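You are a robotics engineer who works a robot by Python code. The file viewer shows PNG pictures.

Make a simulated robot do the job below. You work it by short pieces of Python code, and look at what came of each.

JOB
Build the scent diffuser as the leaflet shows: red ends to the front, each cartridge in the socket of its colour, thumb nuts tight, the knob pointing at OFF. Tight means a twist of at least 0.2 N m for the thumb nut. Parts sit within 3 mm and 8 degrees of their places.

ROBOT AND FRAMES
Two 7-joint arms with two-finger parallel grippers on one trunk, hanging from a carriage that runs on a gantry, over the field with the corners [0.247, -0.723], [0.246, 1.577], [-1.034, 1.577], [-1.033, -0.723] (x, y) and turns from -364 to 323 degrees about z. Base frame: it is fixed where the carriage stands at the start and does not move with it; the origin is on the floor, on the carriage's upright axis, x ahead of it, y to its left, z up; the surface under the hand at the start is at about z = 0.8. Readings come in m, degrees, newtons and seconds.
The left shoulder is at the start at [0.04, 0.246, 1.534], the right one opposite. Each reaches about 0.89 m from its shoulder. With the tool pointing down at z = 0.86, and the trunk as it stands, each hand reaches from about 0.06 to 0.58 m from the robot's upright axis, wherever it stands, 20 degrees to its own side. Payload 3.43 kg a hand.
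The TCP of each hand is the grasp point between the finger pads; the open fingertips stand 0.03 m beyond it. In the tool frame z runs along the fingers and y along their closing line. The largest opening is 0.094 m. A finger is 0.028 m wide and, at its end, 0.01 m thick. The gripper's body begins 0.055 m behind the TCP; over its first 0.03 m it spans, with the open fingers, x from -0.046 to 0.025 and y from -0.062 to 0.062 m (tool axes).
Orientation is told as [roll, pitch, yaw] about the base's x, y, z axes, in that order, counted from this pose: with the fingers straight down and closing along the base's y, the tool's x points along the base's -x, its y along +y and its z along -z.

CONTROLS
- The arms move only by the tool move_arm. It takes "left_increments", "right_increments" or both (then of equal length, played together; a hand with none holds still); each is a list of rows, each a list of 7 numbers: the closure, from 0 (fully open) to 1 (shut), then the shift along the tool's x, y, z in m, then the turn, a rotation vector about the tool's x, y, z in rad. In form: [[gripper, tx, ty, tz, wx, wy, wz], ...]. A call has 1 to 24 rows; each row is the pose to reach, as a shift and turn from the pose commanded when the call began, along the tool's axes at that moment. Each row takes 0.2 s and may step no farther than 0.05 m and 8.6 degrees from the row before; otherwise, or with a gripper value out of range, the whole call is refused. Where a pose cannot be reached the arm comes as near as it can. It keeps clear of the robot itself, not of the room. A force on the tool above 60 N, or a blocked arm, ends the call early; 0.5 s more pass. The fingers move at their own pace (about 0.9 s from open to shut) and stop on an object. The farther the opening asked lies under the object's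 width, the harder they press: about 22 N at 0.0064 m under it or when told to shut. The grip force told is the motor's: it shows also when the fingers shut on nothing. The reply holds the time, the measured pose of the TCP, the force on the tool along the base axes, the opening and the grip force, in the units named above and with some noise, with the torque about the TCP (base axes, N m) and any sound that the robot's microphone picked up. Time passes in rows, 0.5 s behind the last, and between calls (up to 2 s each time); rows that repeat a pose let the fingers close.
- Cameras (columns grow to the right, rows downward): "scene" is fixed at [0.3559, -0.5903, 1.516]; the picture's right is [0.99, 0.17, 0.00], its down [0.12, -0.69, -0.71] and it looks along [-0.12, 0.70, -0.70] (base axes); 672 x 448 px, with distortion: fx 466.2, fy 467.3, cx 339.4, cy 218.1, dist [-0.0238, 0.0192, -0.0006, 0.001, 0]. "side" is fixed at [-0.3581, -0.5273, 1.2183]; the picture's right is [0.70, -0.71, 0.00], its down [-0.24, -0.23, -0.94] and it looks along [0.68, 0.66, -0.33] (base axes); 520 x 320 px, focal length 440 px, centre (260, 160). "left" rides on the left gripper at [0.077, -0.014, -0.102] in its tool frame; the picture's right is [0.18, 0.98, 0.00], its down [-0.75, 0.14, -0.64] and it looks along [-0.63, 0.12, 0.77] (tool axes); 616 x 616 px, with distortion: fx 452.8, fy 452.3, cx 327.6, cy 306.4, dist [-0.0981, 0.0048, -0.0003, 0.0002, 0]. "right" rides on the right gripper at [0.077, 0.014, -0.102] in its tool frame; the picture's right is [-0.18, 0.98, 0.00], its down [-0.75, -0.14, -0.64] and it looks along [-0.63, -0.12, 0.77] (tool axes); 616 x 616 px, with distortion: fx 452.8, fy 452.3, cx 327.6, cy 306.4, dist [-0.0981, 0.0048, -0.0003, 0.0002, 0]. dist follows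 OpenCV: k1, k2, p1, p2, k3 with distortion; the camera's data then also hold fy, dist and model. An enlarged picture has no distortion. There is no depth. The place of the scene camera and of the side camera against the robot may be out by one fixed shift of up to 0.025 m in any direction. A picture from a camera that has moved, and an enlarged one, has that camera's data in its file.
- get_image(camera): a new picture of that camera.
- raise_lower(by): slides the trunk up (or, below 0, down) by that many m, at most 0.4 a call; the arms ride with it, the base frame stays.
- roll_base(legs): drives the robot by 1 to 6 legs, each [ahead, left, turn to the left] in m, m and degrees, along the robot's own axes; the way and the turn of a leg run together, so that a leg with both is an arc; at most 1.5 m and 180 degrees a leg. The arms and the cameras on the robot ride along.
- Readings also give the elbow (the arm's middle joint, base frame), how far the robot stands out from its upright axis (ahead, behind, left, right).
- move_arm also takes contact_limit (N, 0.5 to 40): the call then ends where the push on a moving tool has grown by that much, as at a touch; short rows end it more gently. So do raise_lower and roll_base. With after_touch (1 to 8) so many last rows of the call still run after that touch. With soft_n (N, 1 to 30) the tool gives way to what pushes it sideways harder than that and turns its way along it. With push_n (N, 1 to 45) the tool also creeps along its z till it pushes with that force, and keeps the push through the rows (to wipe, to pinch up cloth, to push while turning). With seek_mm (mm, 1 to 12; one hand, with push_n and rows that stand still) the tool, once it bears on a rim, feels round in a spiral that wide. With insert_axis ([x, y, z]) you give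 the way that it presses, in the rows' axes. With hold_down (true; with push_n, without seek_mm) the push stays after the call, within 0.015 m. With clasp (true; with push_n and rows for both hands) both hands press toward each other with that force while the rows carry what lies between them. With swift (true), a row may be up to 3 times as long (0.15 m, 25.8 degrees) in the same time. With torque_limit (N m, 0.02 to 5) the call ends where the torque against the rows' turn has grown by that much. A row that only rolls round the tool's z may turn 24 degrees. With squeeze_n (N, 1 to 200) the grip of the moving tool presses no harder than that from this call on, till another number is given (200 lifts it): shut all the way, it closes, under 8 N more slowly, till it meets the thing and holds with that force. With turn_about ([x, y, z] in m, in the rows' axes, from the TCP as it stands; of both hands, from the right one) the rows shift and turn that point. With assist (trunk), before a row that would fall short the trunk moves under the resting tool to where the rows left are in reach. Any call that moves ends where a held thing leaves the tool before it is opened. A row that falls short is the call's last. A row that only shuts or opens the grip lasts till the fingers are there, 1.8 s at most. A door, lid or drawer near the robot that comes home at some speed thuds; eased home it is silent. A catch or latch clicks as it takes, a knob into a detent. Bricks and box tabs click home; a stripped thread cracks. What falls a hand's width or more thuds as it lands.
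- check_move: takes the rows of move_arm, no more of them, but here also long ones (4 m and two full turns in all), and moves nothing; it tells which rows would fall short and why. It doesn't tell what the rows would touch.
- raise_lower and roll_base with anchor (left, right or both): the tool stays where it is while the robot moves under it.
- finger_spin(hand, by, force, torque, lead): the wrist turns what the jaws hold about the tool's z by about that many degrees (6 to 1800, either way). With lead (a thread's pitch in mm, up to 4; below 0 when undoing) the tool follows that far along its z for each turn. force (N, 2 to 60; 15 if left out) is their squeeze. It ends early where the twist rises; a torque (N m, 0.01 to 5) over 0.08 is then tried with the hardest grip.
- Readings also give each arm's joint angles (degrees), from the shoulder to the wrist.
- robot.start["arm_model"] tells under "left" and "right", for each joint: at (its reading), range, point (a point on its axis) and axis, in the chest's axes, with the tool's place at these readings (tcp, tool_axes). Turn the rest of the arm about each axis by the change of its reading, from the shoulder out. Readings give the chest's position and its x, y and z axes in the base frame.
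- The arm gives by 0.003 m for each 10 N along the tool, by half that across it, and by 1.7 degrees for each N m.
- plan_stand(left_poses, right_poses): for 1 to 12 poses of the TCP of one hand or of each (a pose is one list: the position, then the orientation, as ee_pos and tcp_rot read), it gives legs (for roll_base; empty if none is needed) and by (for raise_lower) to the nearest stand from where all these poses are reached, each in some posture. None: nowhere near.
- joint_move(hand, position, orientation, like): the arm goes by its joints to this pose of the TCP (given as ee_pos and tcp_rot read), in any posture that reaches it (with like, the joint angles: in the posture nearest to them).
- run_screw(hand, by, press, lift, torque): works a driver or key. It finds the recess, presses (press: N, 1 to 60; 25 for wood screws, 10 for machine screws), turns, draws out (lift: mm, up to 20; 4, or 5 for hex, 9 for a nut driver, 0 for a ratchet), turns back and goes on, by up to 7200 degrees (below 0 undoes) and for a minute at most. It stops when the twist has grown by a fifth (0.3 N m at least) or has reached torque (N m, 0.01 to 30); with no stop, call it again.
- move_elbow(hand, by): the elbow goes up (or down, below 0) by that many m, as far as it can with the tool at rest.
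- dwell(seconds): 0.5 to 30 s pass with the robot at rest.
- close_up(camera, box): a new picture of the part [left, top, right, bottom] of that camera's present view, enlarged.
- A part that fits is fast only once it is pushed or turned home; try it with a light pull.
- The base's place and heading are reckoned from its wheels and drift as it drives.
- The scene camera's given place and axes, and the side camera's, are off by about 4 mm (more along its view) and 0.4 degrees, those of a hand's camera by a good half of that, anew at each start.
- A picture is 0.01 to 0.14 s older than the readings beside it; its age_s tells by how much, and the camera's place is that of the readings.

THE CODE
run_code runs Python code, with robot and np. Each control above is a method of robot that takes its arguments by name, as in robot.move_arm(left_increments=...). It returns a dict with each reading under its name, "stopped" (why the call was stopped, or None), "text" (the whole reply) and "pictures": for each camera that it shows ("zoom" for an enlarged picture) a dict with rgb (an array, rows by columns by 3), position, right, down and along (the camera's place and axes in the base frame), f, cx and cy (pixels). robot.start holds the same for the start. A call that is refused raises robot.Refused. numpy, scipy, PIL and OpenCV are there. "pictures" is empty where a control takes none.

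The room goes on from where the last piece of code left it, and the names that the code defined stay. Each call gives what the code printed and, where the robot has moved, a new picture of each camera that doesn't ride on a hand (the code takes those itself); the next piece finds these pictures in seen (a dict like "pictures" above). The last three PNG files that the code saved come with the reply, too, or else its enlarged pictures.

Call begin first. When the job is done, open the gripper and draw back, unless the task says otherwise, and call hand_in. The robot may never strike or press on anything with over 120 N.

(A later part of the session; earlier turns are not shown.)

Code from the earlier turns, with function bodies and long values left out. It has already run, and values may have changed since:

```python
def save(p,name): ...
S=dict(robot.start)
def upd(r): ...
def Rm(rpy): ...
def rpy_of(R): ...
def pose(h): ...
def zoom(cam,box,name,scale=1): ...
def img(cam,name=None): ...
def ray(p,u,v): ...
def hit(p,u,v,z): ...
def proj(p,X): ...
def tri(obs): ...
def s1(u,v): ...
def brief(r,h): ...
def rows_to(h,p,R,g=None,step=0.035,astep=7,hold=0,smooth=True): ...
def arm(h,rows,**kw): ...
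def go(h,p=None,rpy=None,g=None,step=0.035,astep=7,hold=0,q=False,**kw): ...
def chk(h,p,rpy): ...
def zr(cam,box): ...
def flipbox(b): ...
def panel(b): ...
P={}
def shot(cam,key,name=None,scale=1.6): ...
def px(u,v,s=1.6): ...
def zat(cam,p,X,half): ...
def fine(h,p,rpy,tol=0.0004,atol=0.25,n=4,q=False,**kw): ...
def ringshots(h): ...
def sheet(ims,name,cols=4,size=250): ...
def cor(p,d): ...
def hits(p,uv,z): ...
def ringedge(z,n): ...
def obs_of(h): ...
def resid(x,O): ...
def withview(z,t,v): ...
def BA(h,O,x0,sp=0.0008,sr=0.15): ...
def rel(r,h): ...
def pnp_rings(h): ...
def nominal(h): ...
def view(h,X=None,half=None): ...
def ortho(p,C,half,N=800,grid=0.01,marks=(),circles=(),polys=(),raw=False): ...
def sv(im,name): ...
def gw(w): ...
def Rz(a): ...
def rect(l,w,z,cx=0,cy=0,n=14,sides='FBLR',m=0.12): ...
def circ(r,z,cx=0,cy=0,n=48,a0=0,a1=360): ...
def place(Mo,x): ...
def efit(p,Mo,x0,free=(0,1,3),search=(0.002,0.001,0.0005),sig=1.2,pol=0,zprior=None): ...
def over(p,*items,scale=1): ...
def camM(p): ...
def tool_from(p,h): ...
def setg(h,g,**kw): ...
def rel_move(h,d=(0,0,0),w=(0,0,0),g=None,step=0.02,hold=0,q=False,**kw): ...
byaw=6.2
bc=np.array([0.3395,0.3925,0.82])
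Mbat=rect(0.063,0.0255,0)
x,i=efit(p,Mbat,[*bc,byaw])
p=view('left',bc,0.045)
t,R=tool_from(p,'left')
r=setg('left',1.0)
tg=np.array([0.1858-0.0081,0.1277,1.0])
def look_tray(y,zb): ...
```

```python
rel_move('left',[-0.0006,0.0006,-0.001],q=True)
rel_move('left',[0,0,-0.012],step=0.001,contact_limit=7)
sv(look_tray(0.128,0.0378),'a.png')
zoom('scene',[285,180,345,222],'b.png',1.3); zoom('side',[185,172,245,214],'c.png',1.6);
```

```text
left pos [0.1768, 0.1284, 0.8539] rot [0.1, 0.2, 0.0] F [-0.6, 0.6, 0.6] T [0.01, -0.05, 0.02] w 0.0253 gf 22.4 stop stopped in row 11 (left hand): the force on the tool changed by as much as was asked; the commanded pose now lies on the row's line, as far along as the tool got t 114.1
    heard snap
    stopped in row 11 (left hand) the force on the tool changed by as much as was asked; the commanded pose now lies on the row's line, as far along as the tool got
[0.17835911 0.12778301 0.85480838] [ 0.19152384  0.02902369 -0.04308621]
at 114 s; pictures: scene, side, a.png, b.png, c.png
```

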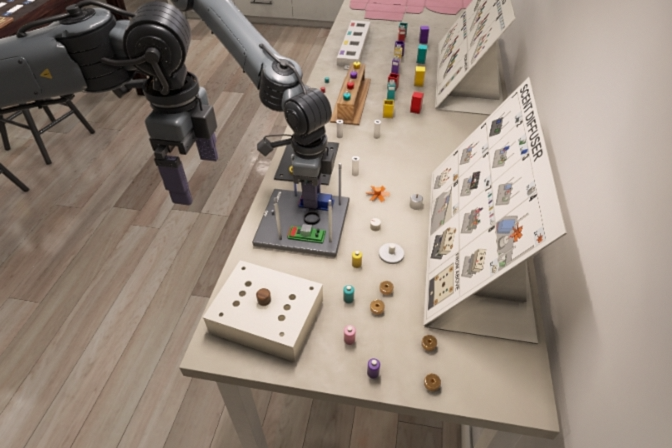

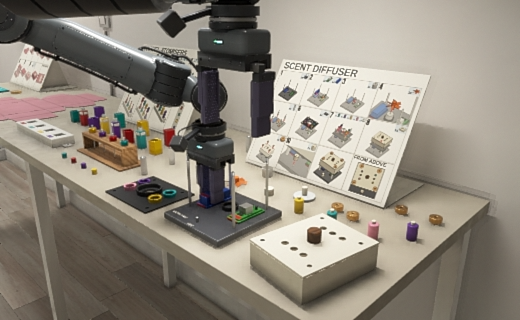

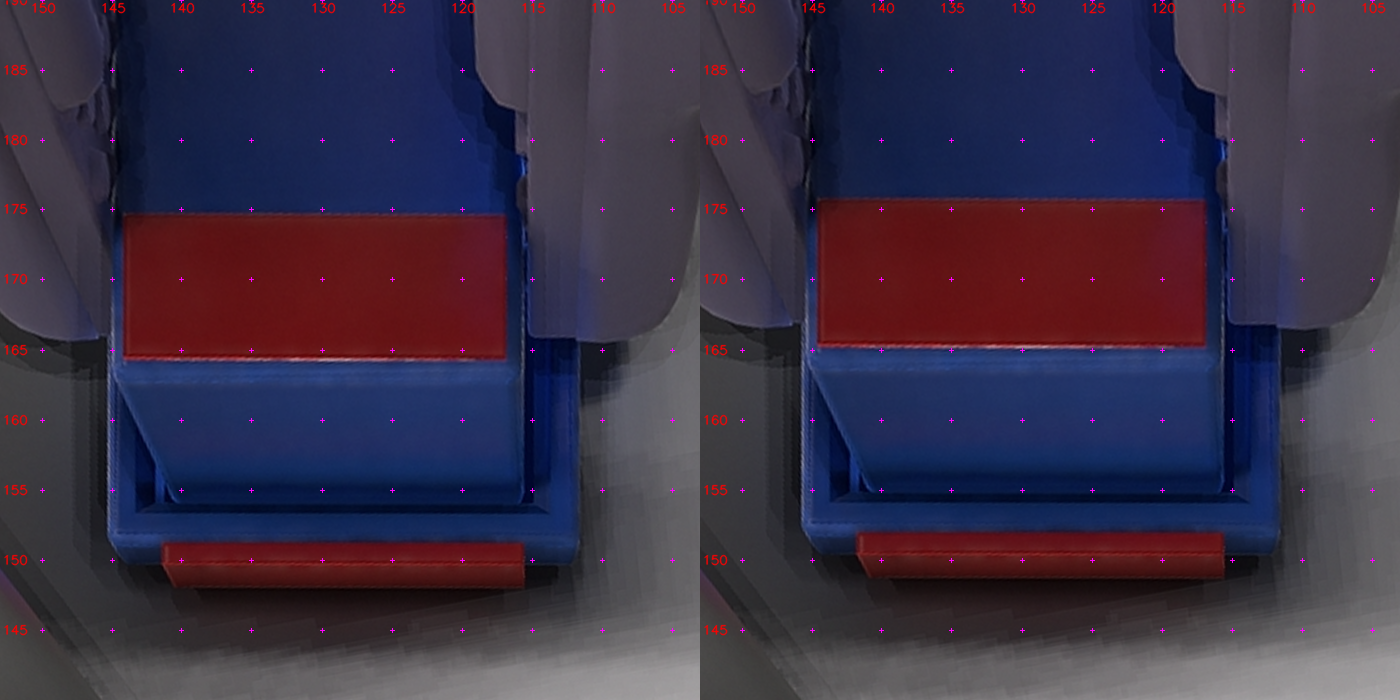

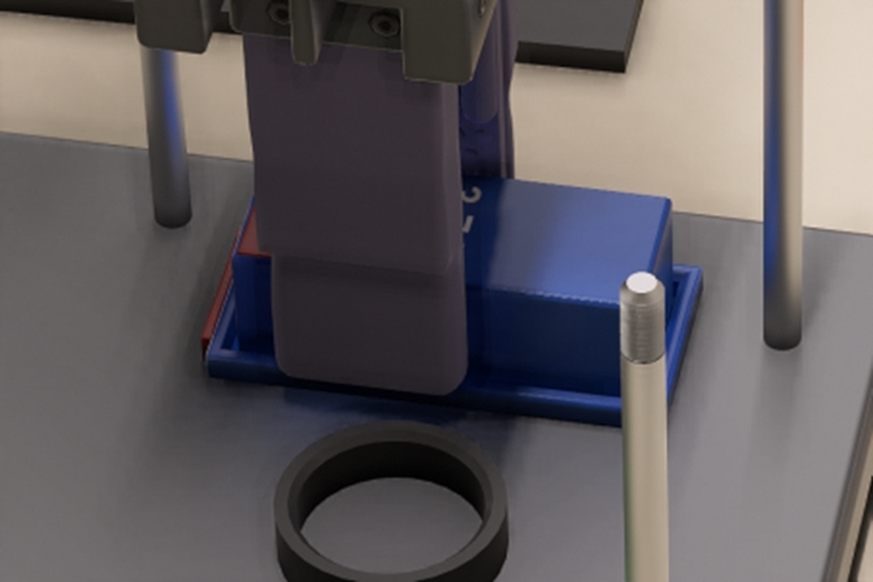

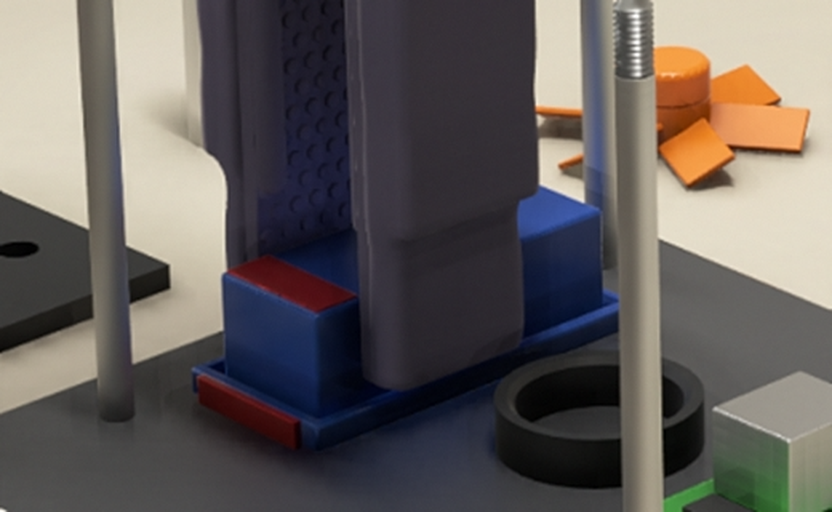

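```python
r=setg('left',gw(0.034)); brief(r,'left')
rel_move('left',[0,0,0.03],step=0.01,q=True)
rel_move('left',[0,0,0.11],step=0.03,q=True)
p=view('left',[0.185,0.10,0.82],0.06); sv(ortho(p,[0.185,0.10,0.821],0.055,N=700),'a.png')
go('left',[0.33,0.20,1.02],[0,0,0],q=True)
r=upd(robot.raise_lower(by=-0.07)); brief(r,'left'); print(r['chest position'],r['left_elbow'],r['right_ee_pos'])
go('left',[0.345,0.19,0.93],[0,0,0],g=gw(0.06))
P['m1']=view('left'); P['m1m']=view('left',[0.393,0.18,0.815],0.025); P['m1f']=view('left',[0.31,0.20,0.81],0.035)
go('left',[0.35,0.19,0.93],[0,0,-90],g=gw(0.09))
P['m2']=view('left'); P['m2m']=view('left',[0.393,0.18,0.815],0.025); P['m2f']=view('left',[0.31,0.20,0.81],0.035)
sheet([P[k]['rgb'] for k in('m1','m1m','m1f','m2','m2m','m2f')],'b.png',cols=3,size=560)
```

```text
left pos [0.1776, 0.1273, 0.8542] rot [0.1, 0.4, 0.0] F [0.2, 0.4, 0.1] T [-0.02, -0.01, 0.0] w 0.0341 gf 0.0 stop None t 115.2
left pos [0.332, 0.2031, 0.9493] rot [0.2, 0.0, -0.1] F [0.3, -0.1, -0.1] T [0.02, -0.01, -0.01] w 0.0341 gf 0.1 stop None t 120.5
[-0.1483, 0.0846, 1.463] [-0.0158, 0.3043, 1.1326] [0.0507, -0.0853, 1.0021]
left pos [0.3415, 0.1905, 0.9308] rot [-0.4, -0.1, 0.0] F [-0.3, 0.6, -0.7] T [0.0, 0.01, 0.0] w 0.0603 gf 0.0 stop None t 121.3
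left pos [0.3528, 0.1883, 0.9303] rot [0.1, 0.0, -90.2] F [-0.2, -0.1, -0.6] T [0.0, -0.02, -0.02] w 0.0902 gf 0.1 stop None t 124.2
at 124 s; pictures: scene, side, a.png, b.png
```

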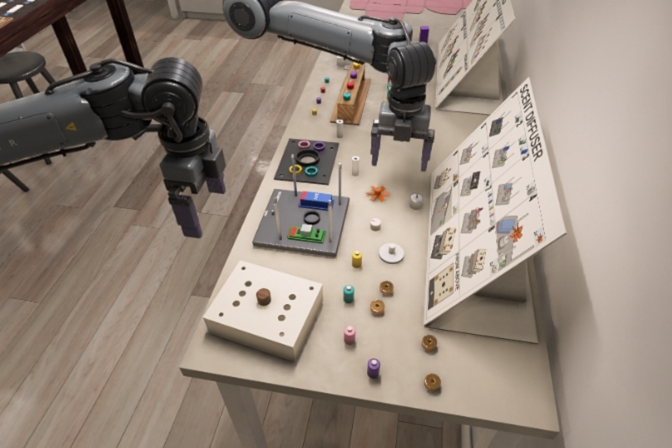

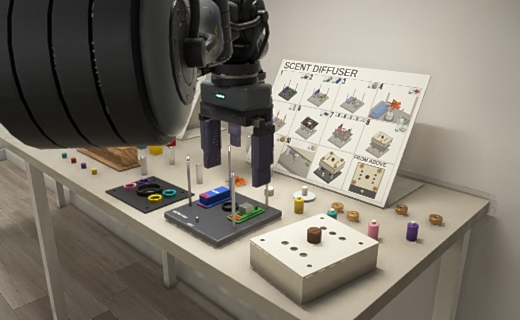

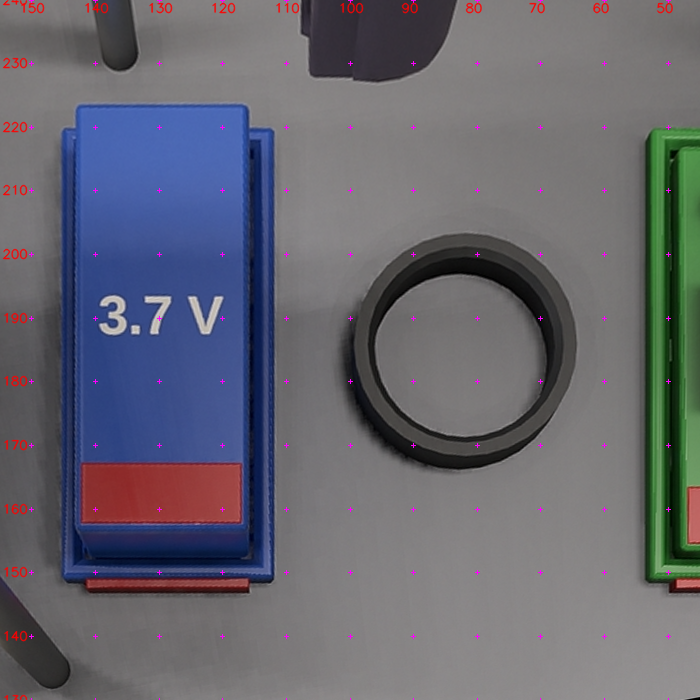

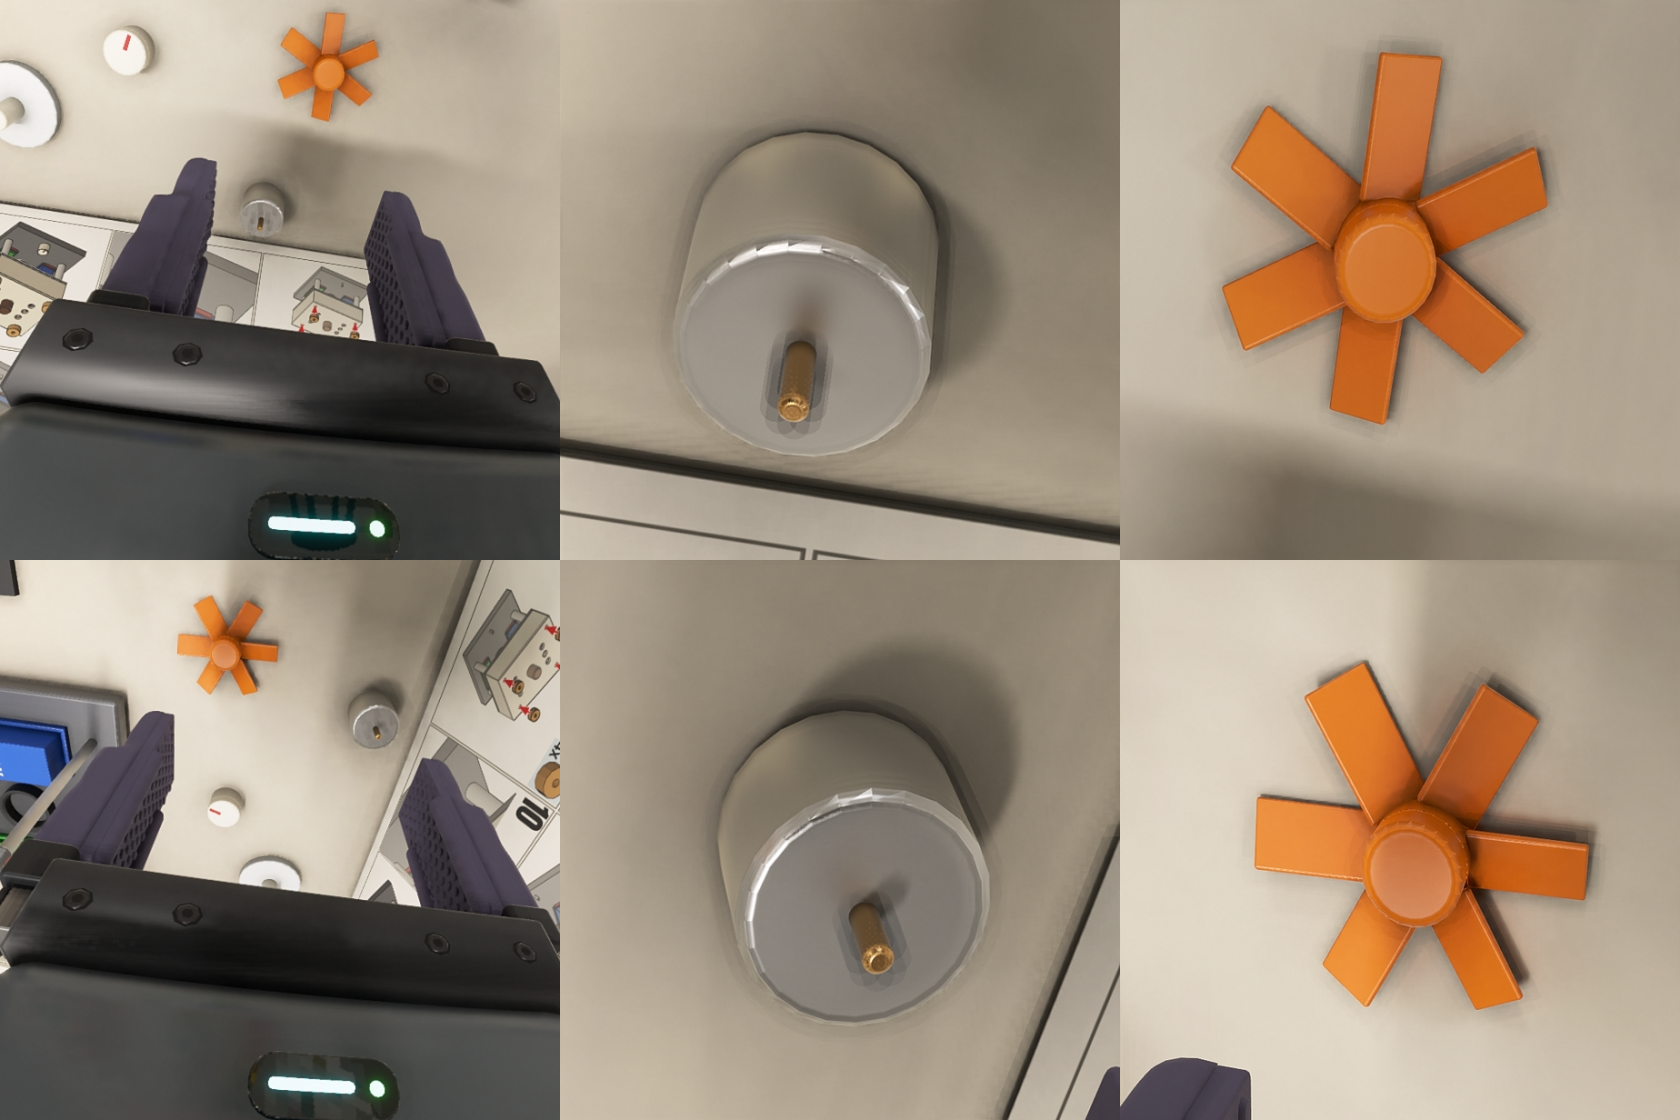

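```python
k=616/560
f=lambda u,v:((u%560+.5)*k-.5,(v%560+.5)*k-.5)
print('shaft tip',tri([(P['m1m'],*f(794,409)),(P['m2m'],*f(878,959))]))
print('shaft base',tri([(P['m1m'],*f(801,353)),(P['m2m'],*f(865,917))]))
print('fan top',tri([(P['m1f'],*f(1384,267)),(P['m2f'],*f(1412,873))]))
sv(np.vstack([np.hstack([ortho(P[k_],[0.396,0.177,z_],0.025,N=450,grid=0.005) for k_,z_ in(('m1m',0.8),('m1m',0.822),('m2m',0.822))]),np.hstack([ortho(P[k_],[0.311,0.199,z_],0.03,N=450,grid=0.005) for k_,z_ in(('m1f',0.803),('m1f',0.816),('m2f',0.816))])]),'a.png')
zoom('scene',[357,175,397,210],'b.png',1.3);
```

```text
shaft tip (array([0.39715631, 0.1773852 , 0.83302429]), [0.0001, 0.0001])
shaft base (array([0.39736104, 0.17718291, 0.82243421]), [0.0003, 0.0003])
fan top (array([0.3111923 , 0.19906783, 0.81281338]), [0.0, 0.0])
at 124 s; pictures: a.png, b.png
```

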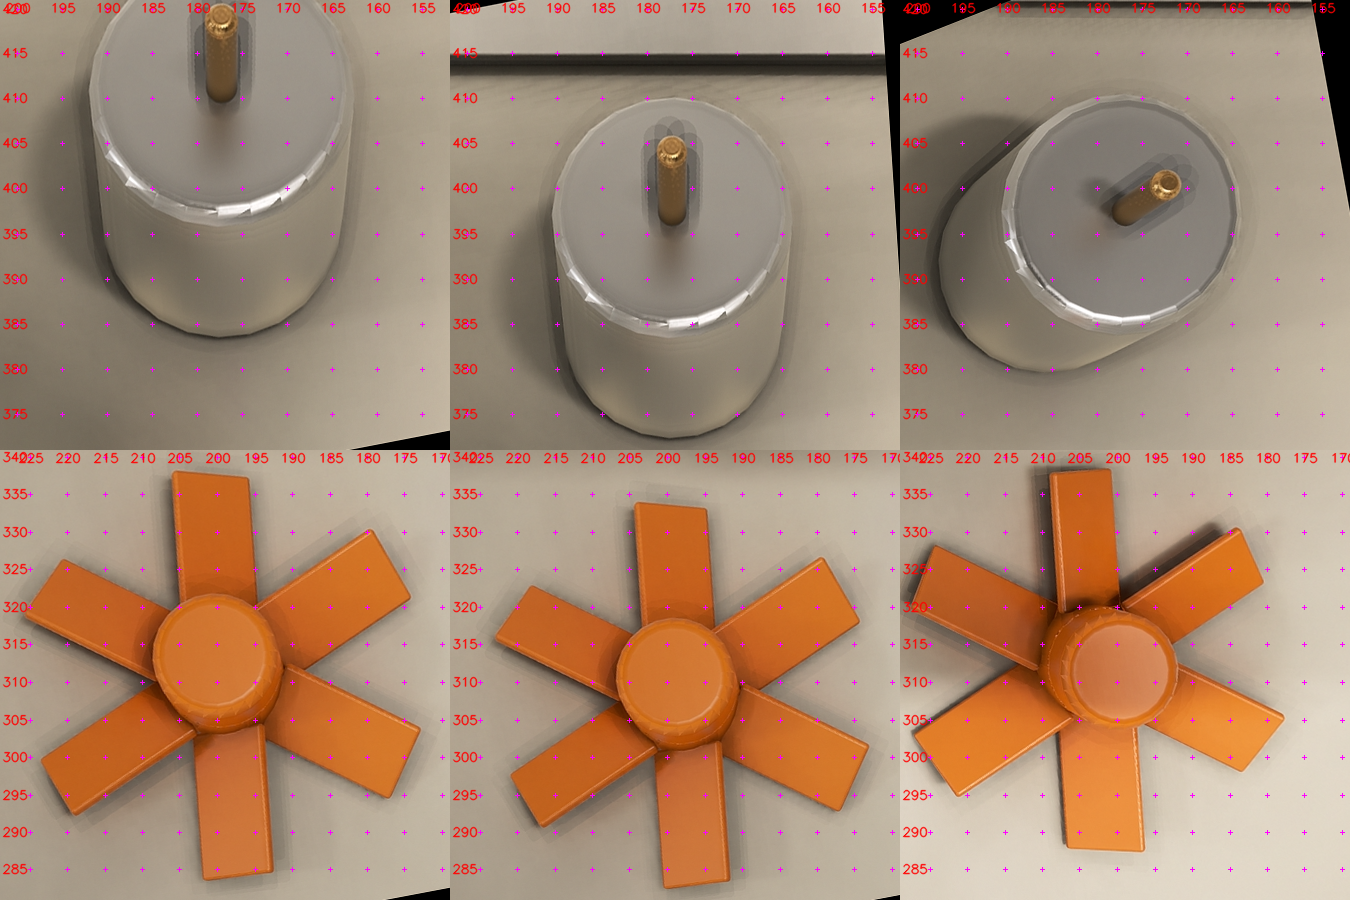

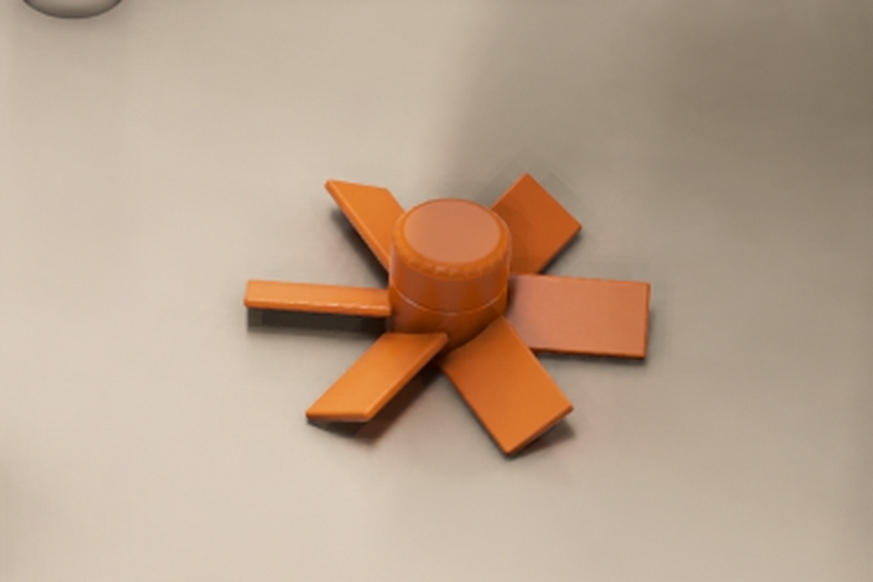

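```python
def cyl_model(p,C,r,z0,z1,top=True,side=True,bot=True):
    """visible outline of an upright cylinder (model frame: origin at C)"""
    v=np.array(p['position'][:2])-np.array(C[:2]); a=np.degrees(np.arctan2(v[1],v[0])); dd=np.linalg.norm(v)
    b=np.degrees(np.arccos(min(1,r/dd))); out=[]
    if top=='far': out.append(circ(r,z1,n=24,a0=a+b+5,a1=a+360-b-5))
    elif top: out.append(circ(r,z1,n=40))
    if bot and b>20: out.append(circ(r,z0,n=18,a0=a-b+8,a1=a+b-8))
    if side and b>30:
        for s in(1,-1):
            an=np.radians(a+s*b); zz=np.linspace(z0+0.1*(z1-z0),z1-0.1*(z1-z0),8)
            out.append(np.c_[np.full(8,r*np.cos(an)),np.full(8,r*np.sin(an)),zz,np.zeros(8),np.zeros(8),np.full(8,s)])
    return np.vstack(out)
mc=np.array([0.3970,0.1773,0.8])
go('left',[0.37,0.178,0.92],[0,0,0],g=gw(0.042),q=True)
go('left',[0.397,0.1773,0.875],[0,0,0],step=0.02)
def see_cyl(h,C,r,z0,z1,half=0.025,search=(0.003,0.0015,0.0006),free=(0,1),**kw):
    C=np.array(C,float); p=view(h,C+[0,0,(z0+z1)/2],half); Mo=cyl_model(p,C,r,z0,z1,**kw)
    x,i=efit(p,Mo,[*C,0],free=free,search=search); t,R=tool_from(p,h)
    print('obj',np.round(x[:3],4),i,'tool',np.round(t,4),'obj-tool mm',np.round((x[:3]-t)*1e3,1),np.round(rpy_of(R),1))
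    return x[:3],t,over(p,(Mo,x)),p
x,t,im,p=see_cyl('left',mc,0.013,0.0005,0.0215,top='far')
sv(np.hstack([im,img('left')['rgb']]),'a.png')
```

```text
left pos [0.3963, 0.1798, 0.8745] rot [0.1, 0.2, 0.1] F [0.1, -1.1, -0.8] T [-0.02, -0.02, 0.0] w 0.0419 gf 0.0 stop None t 128.3
obj [0.3967 0.1775 0.8   ] {'med': 0.288, 'inl': 0.45} tool [0.3957 0.1789 0.8746] obj-tool mm [  1.   -1.4 -74.6] [0.  0.1 0.1]
at 128 s; pictures: scene, side, a.png
```

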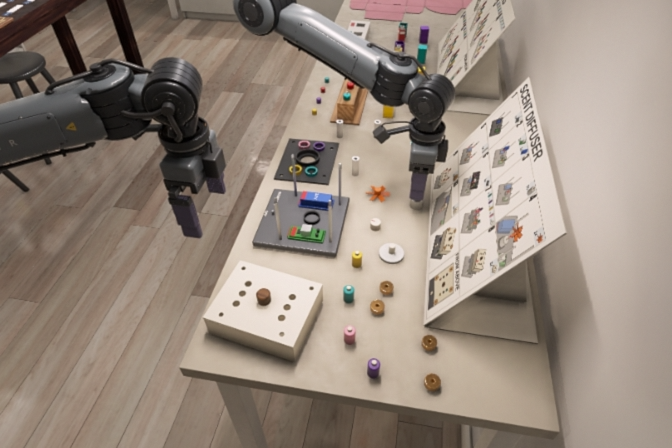

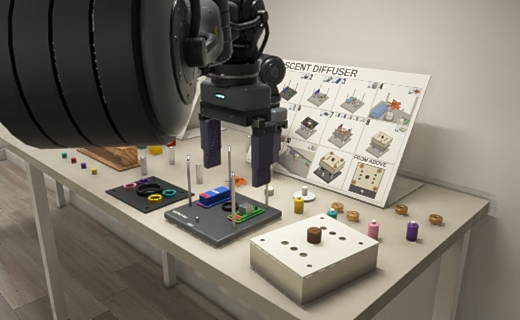

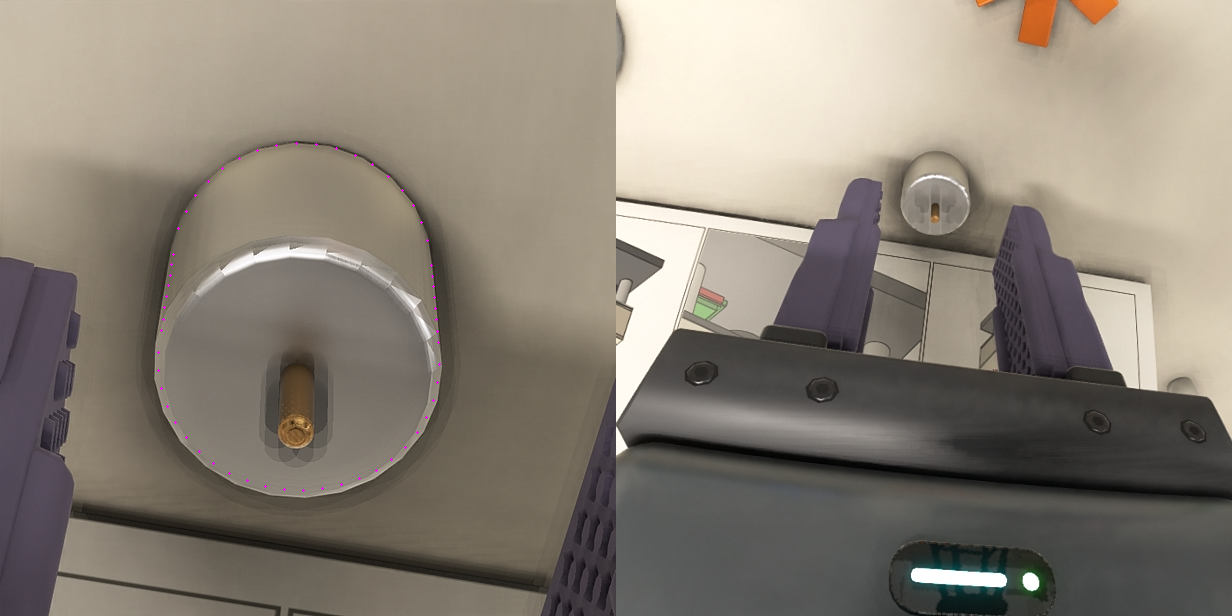

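```python
rel_move('left',[0.0012,-0.0014,-0.018],step=0.01,q=True)
rel_move('left',[0,0,0.8425-S['left_ee_pos'][2]],step=0.005,contact_limit=4)
x,t,im,p=see_cyl('left',mc,0.0133,0.0005,0.022,top='far')
d=x-t
if abs(d[1])>0.0008: rel_move('left',[d[0]*0.8,d[1]*0.8,0],q=True)
r=setg('left',1.0); brief(r,'left')
p=view('left',mc+[0,0,0.011],0.025); t,R=tool_from(p,'left'); print(t,S['left_ee_pos']); zg=(t[2]+S['left_ee_pos'][2])/2-0.7997
sv(np.hstack([im,ortho(p,[*mc[:2],0.8],0.02,N=616,grid=0.005)]),'a.png')
rel_move('left',[-0.002,0,0.02],step=0.01,q=True)
go('left',[0.36,0.17,0.985],[0,0,0],q=True)
tg=np.array([0.1858,0.0807,0.985]); r=go('left',tg,[0,0,0]); print(zg)
```

```text
left pos [0.3981, 0.1772, 0.8414] rot [0.0, 0.1, 0.1] F [0.2, -0.8, 0.0] T [-0.03, -0.02, 0.01] w 0.0419 gf 0.1 stop None t 130.0
obj [0.3985 0.177  0.8   ] {'med': 0.044, 'inl': 1.0} tool [0.3983 0.1757 0.8436] obj-tool mm [  0.2   1.3 -43.6] [0.  0.1 0. ]
left pos [0.3967, 0.1769, 0.8432] rot [0.0, 0.1, 0.0] F [0.5, -0.4, 0.1] T [-0.03, -0.03, 0.03] w 0.0256 gf 22.0 stop None t 131.1
[0.39728705 0.1757226  0.84294561] [0.3967, 0.1769, 0.8432]
left pos [0.1847, 0.0811, 0.9845] rot [0.0, 0.0, -0.5] F [0.2, -0.2, -0.9] T [0.01, 0.02, 0.0] w 0.0256 gf 22.2 stop None t 135.2
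0.043372802637587804
at 135 s; pictures: scene, side, a.png
```

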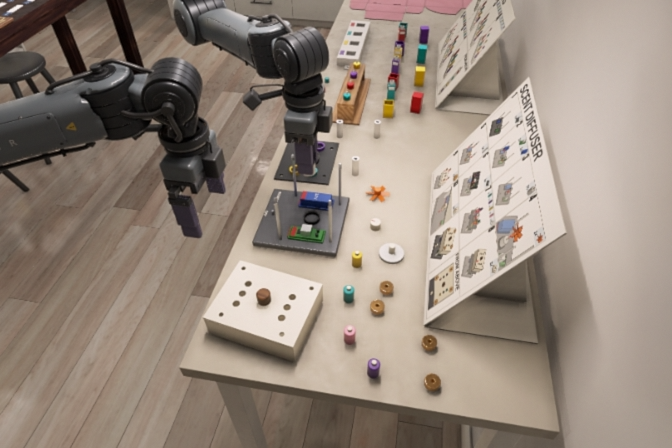

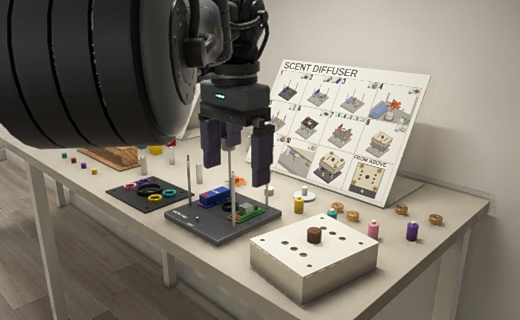

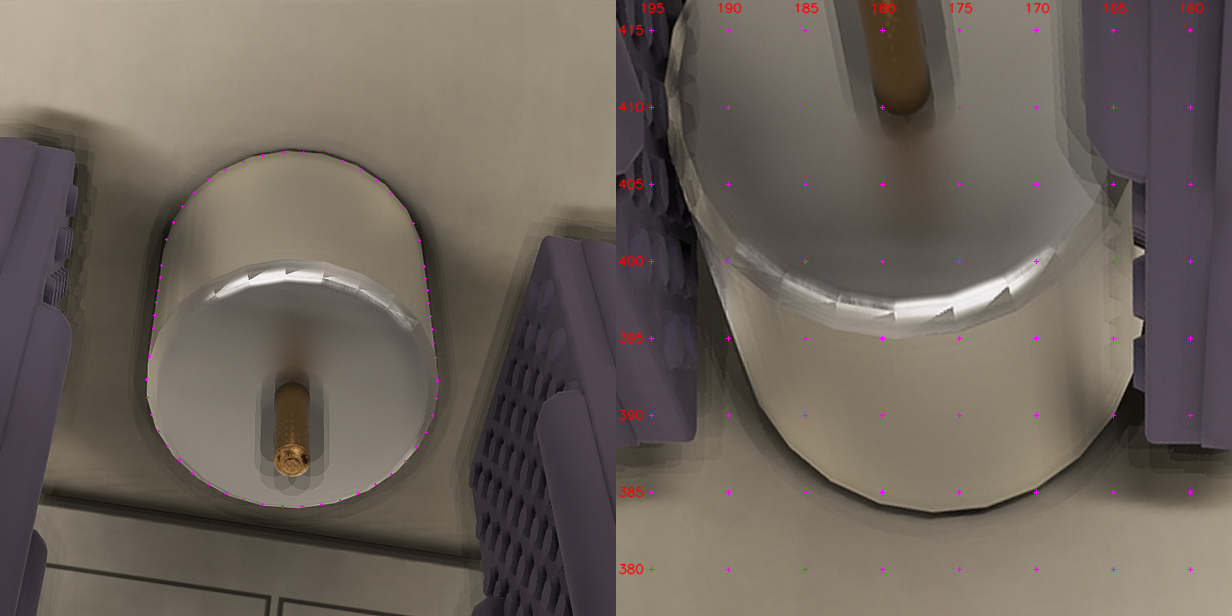

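```python
def nominal(h): return np.array([0.077,-0.0146,-0.102]) if h=='left' else np.array([0.077,0.014,-0.102])
go('left',[0.1858,0.0807,0.90],[0,0,0],step=0.02,q=True)
rel_move('left',np.array([0.1858,0.0807,0.8725])-S['left_ee_pos'],step=0.005,contact_limit=4)
p=view('left',[0.18,0.0807,0.825],0.028); t,R=tool_from(p,'left'); print(t,rpy_of(R))
Mo=np.vstack([circ(0.0175,0.0,a0=110,a1=250,n=30)])
x,i=efit(p,Mo,[0.1858,0.0807,0.816,0],free=(0,1),search=(0.002,0.001,0.0005)); print(x,i,(x[:3]-t)*1e3)
sv(np.hstack([over(p,(Mo,x)),ortho(p,[0.183,0.0807,0.825],0.022,N=616,grid=0.005,circles=[(t[0],t[1],0.0133),(t[0],t[1],0.0175)])]),'a.png')
zoom('scene',[285,195,340,235],'b.png',1.3);
```

```text
left pos [0.1846, 0.079, 0.8714] rot [0.1, 0.0, 0.1] F [-0.2, -1.1, -0.1] T [0.03, -0.03, 0.01] w 0.0256 gf 22.5 stop None t 138.2
[0.1830122  0.07789192 0.87059061] [0.17696573 0.04092662 0.0573165 ]
[0.18399409 0.07999568 0.816      0.        ] {'med': 0.13, 'inl': 0.7} [  0.9818988    2.10376019 -54.5906051 ]
at 138 s; pictures: scene, side, a.png, b.png
```

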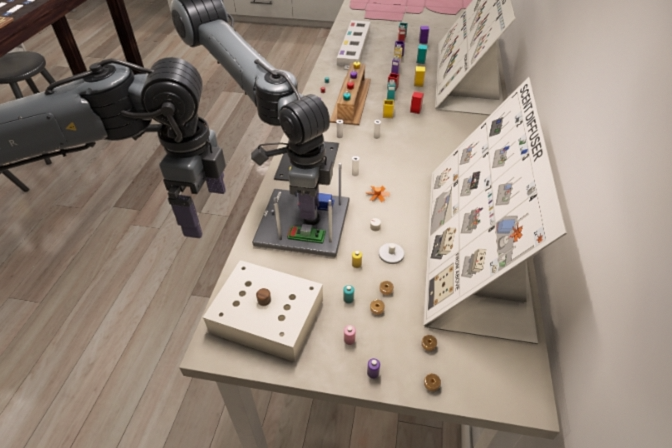

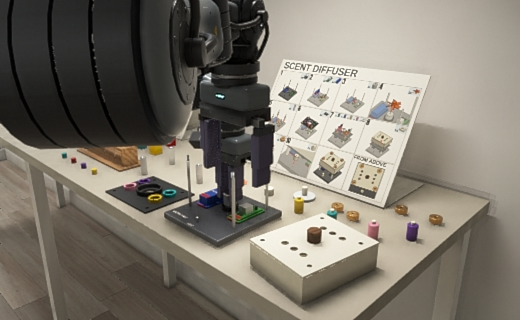

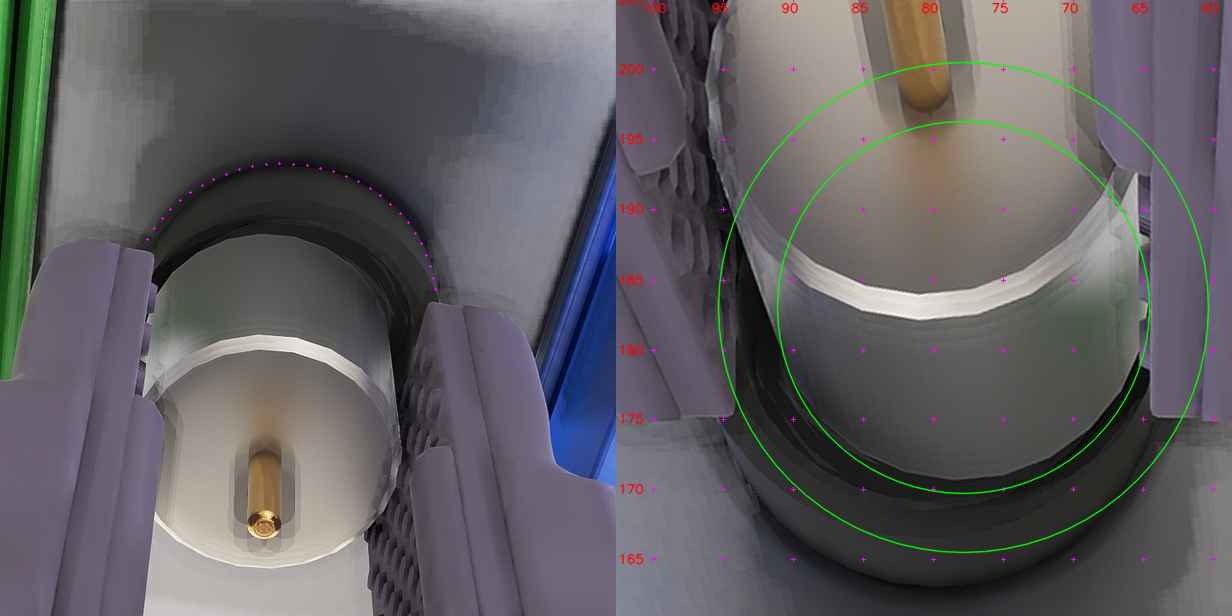

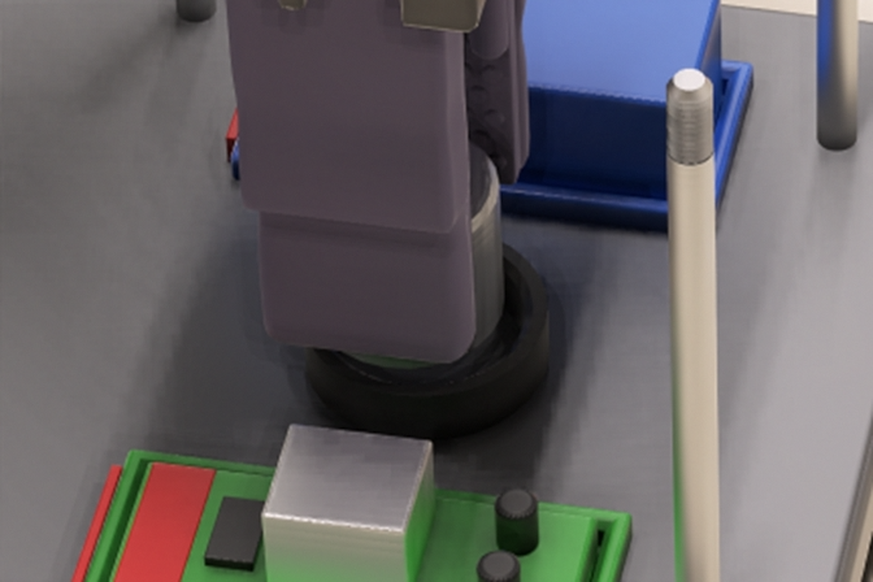

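```python
rel_move('left',[0.0012,0.0019,0],q=True)
p=view('left',[0.18,0.0807,0.825],0.028); t,R=tool_from(p,'left')
x,i=efit(p,Mo,x,free=(0,1),search=(0.002,0.001,0.0005)); print(x,i,(x[:3]-t)*1e3)
d=(x[:3]-t); d[2]=0
if np.linalg.norm(d)>0.0007: rel_move('left',d*0.8,q=True)
rel_move('left',[0,0,-0.017],step=0.001,contact_limit=7)
p=view('left',[0.18,0.0807,0.825],0.028); t,R=tool_from(p,'left'); print(t)
sv(p['rgb'],'a.png'); zoom('scene',[285,195,340,235],'b.png',1.3);
```

```text
[0.18465233 0.08088627 0.816      0.        ] {'med': 0.083, 'inl': 0.63} [  0.70297767   0.58060885 -56.10599045]
left pos [0.1869, 0.0809, 0.8646] rot [0.3, 0.1, 0.1] F [-0.4, 1.4, 1.6] T [0.03, 0.04, 0.01] w 0.0256 gf 21.8 stop stopped in row 10 (left hand): the force on the tool changed by as much as was asked; the commanded pose now lies on the row's line, as far along as the tool got t 142.0
    stopped in row 10 (left hand) the force on the tool changed by as much as was asked; the commanded pose now lies on the row's line, as far along as the tool got
[0.1866221  0.07961974 0.86574159]
at 142 s; pictures: scene, side, a.png, b.png
```

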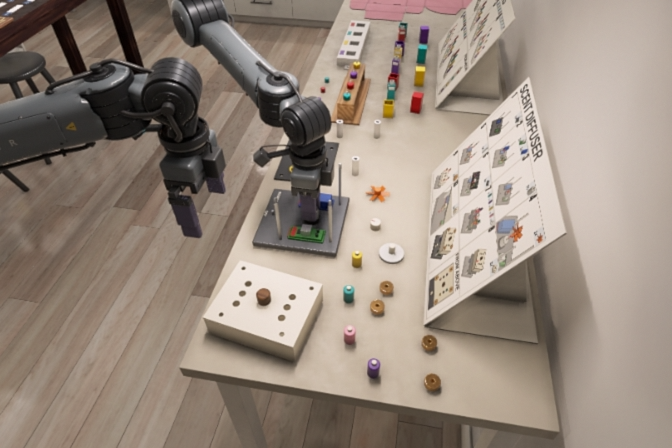

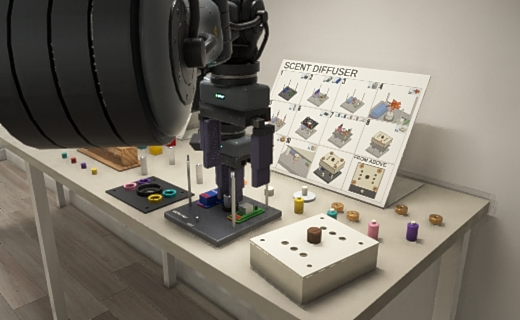

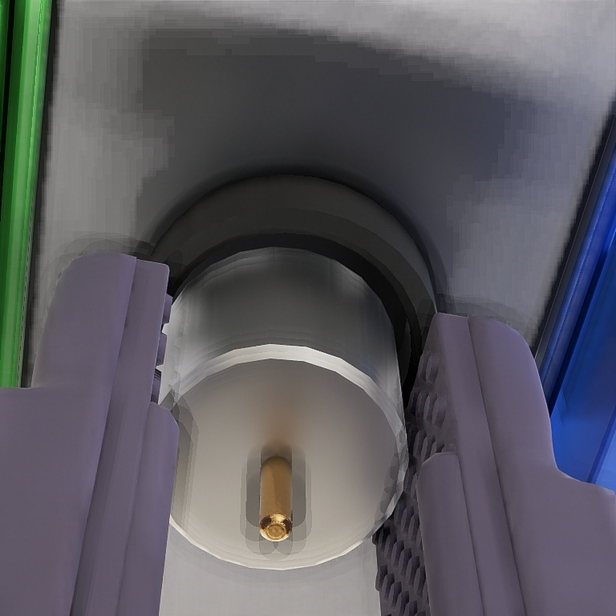

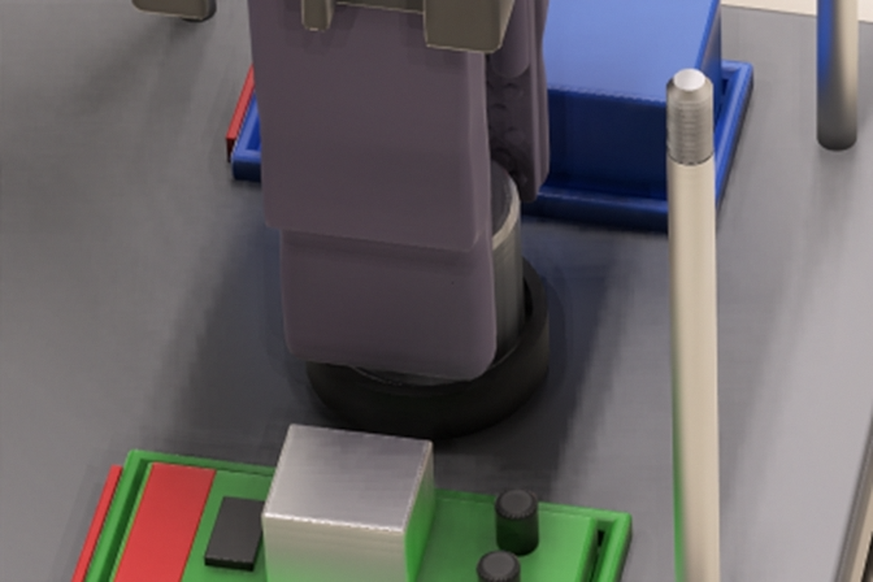

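```python
x,i=efit(p,Mo,x,free=(0,1),search=(0.002,0.001,0.0005)); print(x,i,(x[:3]-t)*1e3)
r=upd(robot.dwell(seconds=1)); print(r['left_mean force'])
r=arm('left',[[1,0,0,0,0,0,0]]*8,push_n=8,soft_n=1.5); brief(r,'left'); print(r.get('left_mean force'))
p=view('left',[0.18,0.0807,0.825],0.028); t,R=tool_from(p,'left'); print(t)
sv(p['rgb'],'a.png'); zoom('scene',[285,195,340,235],'b.png',1.3);
```

```text
[0.1853782  0.07997647 0.816      0.        ] {'med': 0.063, 'inl': 0.8} [ -1.24390296   0.35673616 -49.74159157]
[-1.13, 1.59, 0.92]
left pos [0.1859, 0.0803, 0.8579] rot [0.2, 0.1, 0.1] F [-1.6, 1.2, 7.6] T [0.07, 0.12, -0.01] w 0.0256 gf 21.9 stop None t 144.8
[-1.28, 1.33, 4.02]
[0.18593472 0.07999718 0.85823301]
at 145 s; pictures: scene, side, a.png, b.png
```

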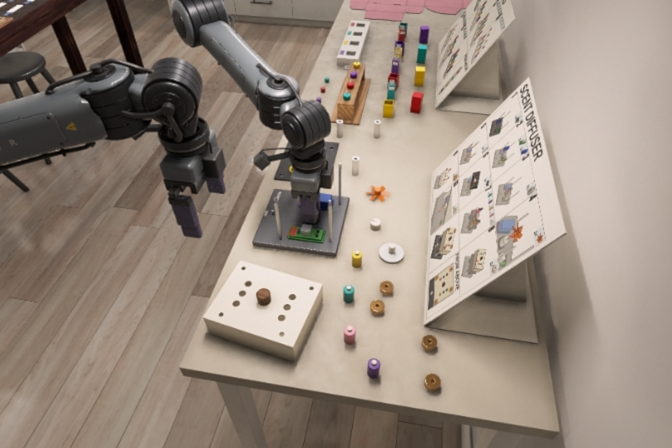

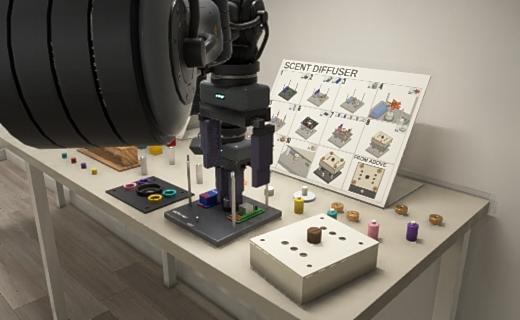

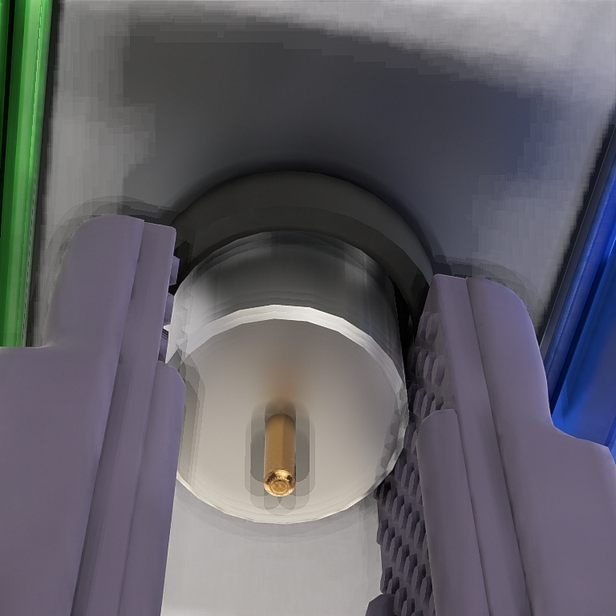

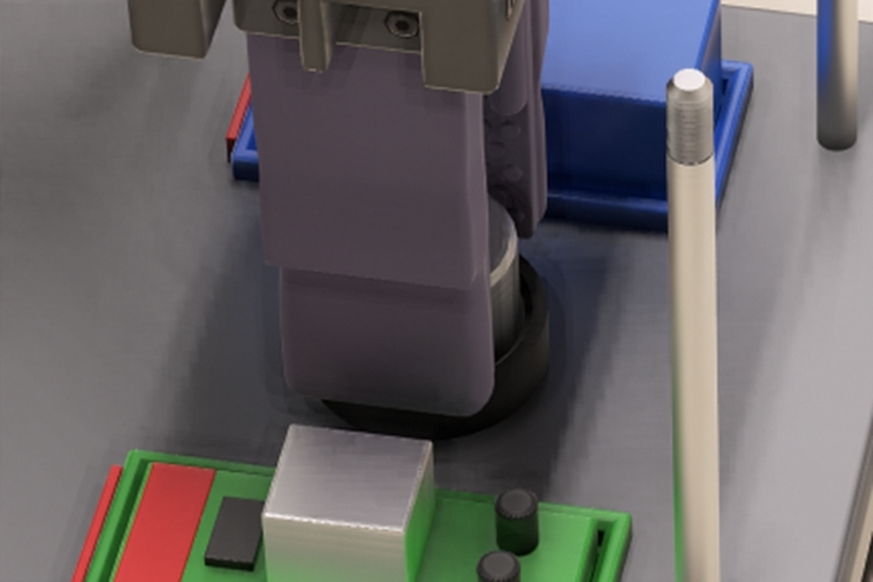

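```python
r=arm('left',[[1,0,0,0,0,0,0]]*8,push_n=15,soft_n=1.5); brief(r,'left'); print(r.get('left_mean force'))
p=view('left',[0.18,0.0807,0.825],0.028); t,R=tool_from(p,'left'); print(t)
sv(p['rgb'],'a.png'); zoom('scene',[285,195,340,235],'b.png',1.3);
```

```text
left pos [0.1858, 0.0805, 0.8578] rot [-0.2, -0.2, 0.0] F [-1.1, -0.1, 13.6] T [0.01, 0.04, 0.01] w 0.0256 gf 21.7 stop None t 146.6
[-1.54, 1.09, 13.71]
[0.18561753 0.08033074 0.85854994]
at 147 s; pictures: scene, side, a.png, b.png
```

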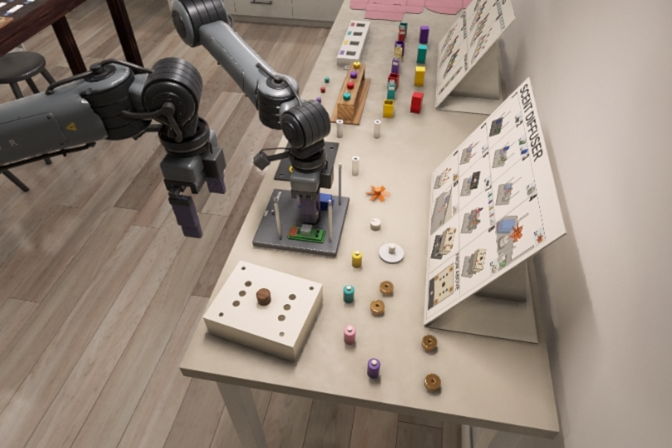

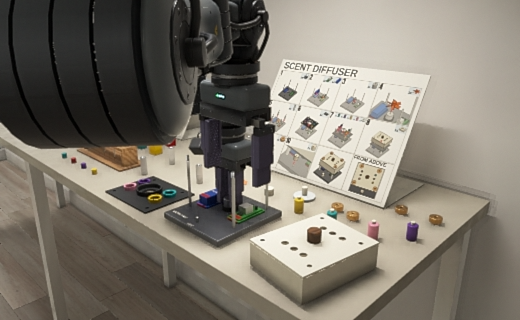

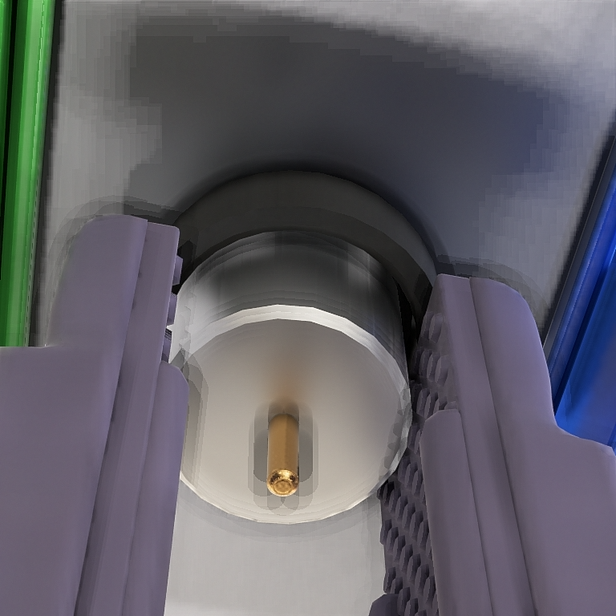

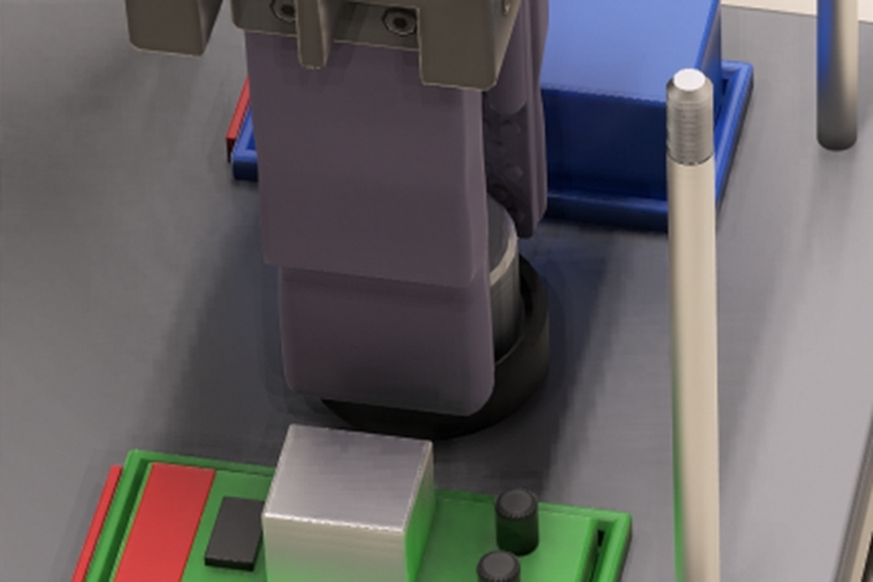

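```python
r=upd(robot.dwell(seconds=1)); print(r['left_mean force'],r['left_ee_pos'])
for i in range(4):
    r=rel_move('left',[0,0,0.001],hold=3,q=True); print(r['left_mean force'],r['left_ee_pos'],r.get('heard'))
    if r['left_mean force'][2]<-1.5: break
```

```text
[-0.12, 0.19, 13.81] [0.1858, 0.0805, 0.8578]
[-1.17, 0.73, 11.88] [0.1859, 0.0804, 0.8578] None
[-1.39, 1.23, 12.35] [0.1859, 0.0804, 0.8578] None
[0.49, 0.47, 9.23] [0.1858, 0.0804, 0.8579] None
[-0.01, -0.03, 6.67] [0.1858, 0.0804, 0.8579] None
at 151 s; pictures: scene, side
```

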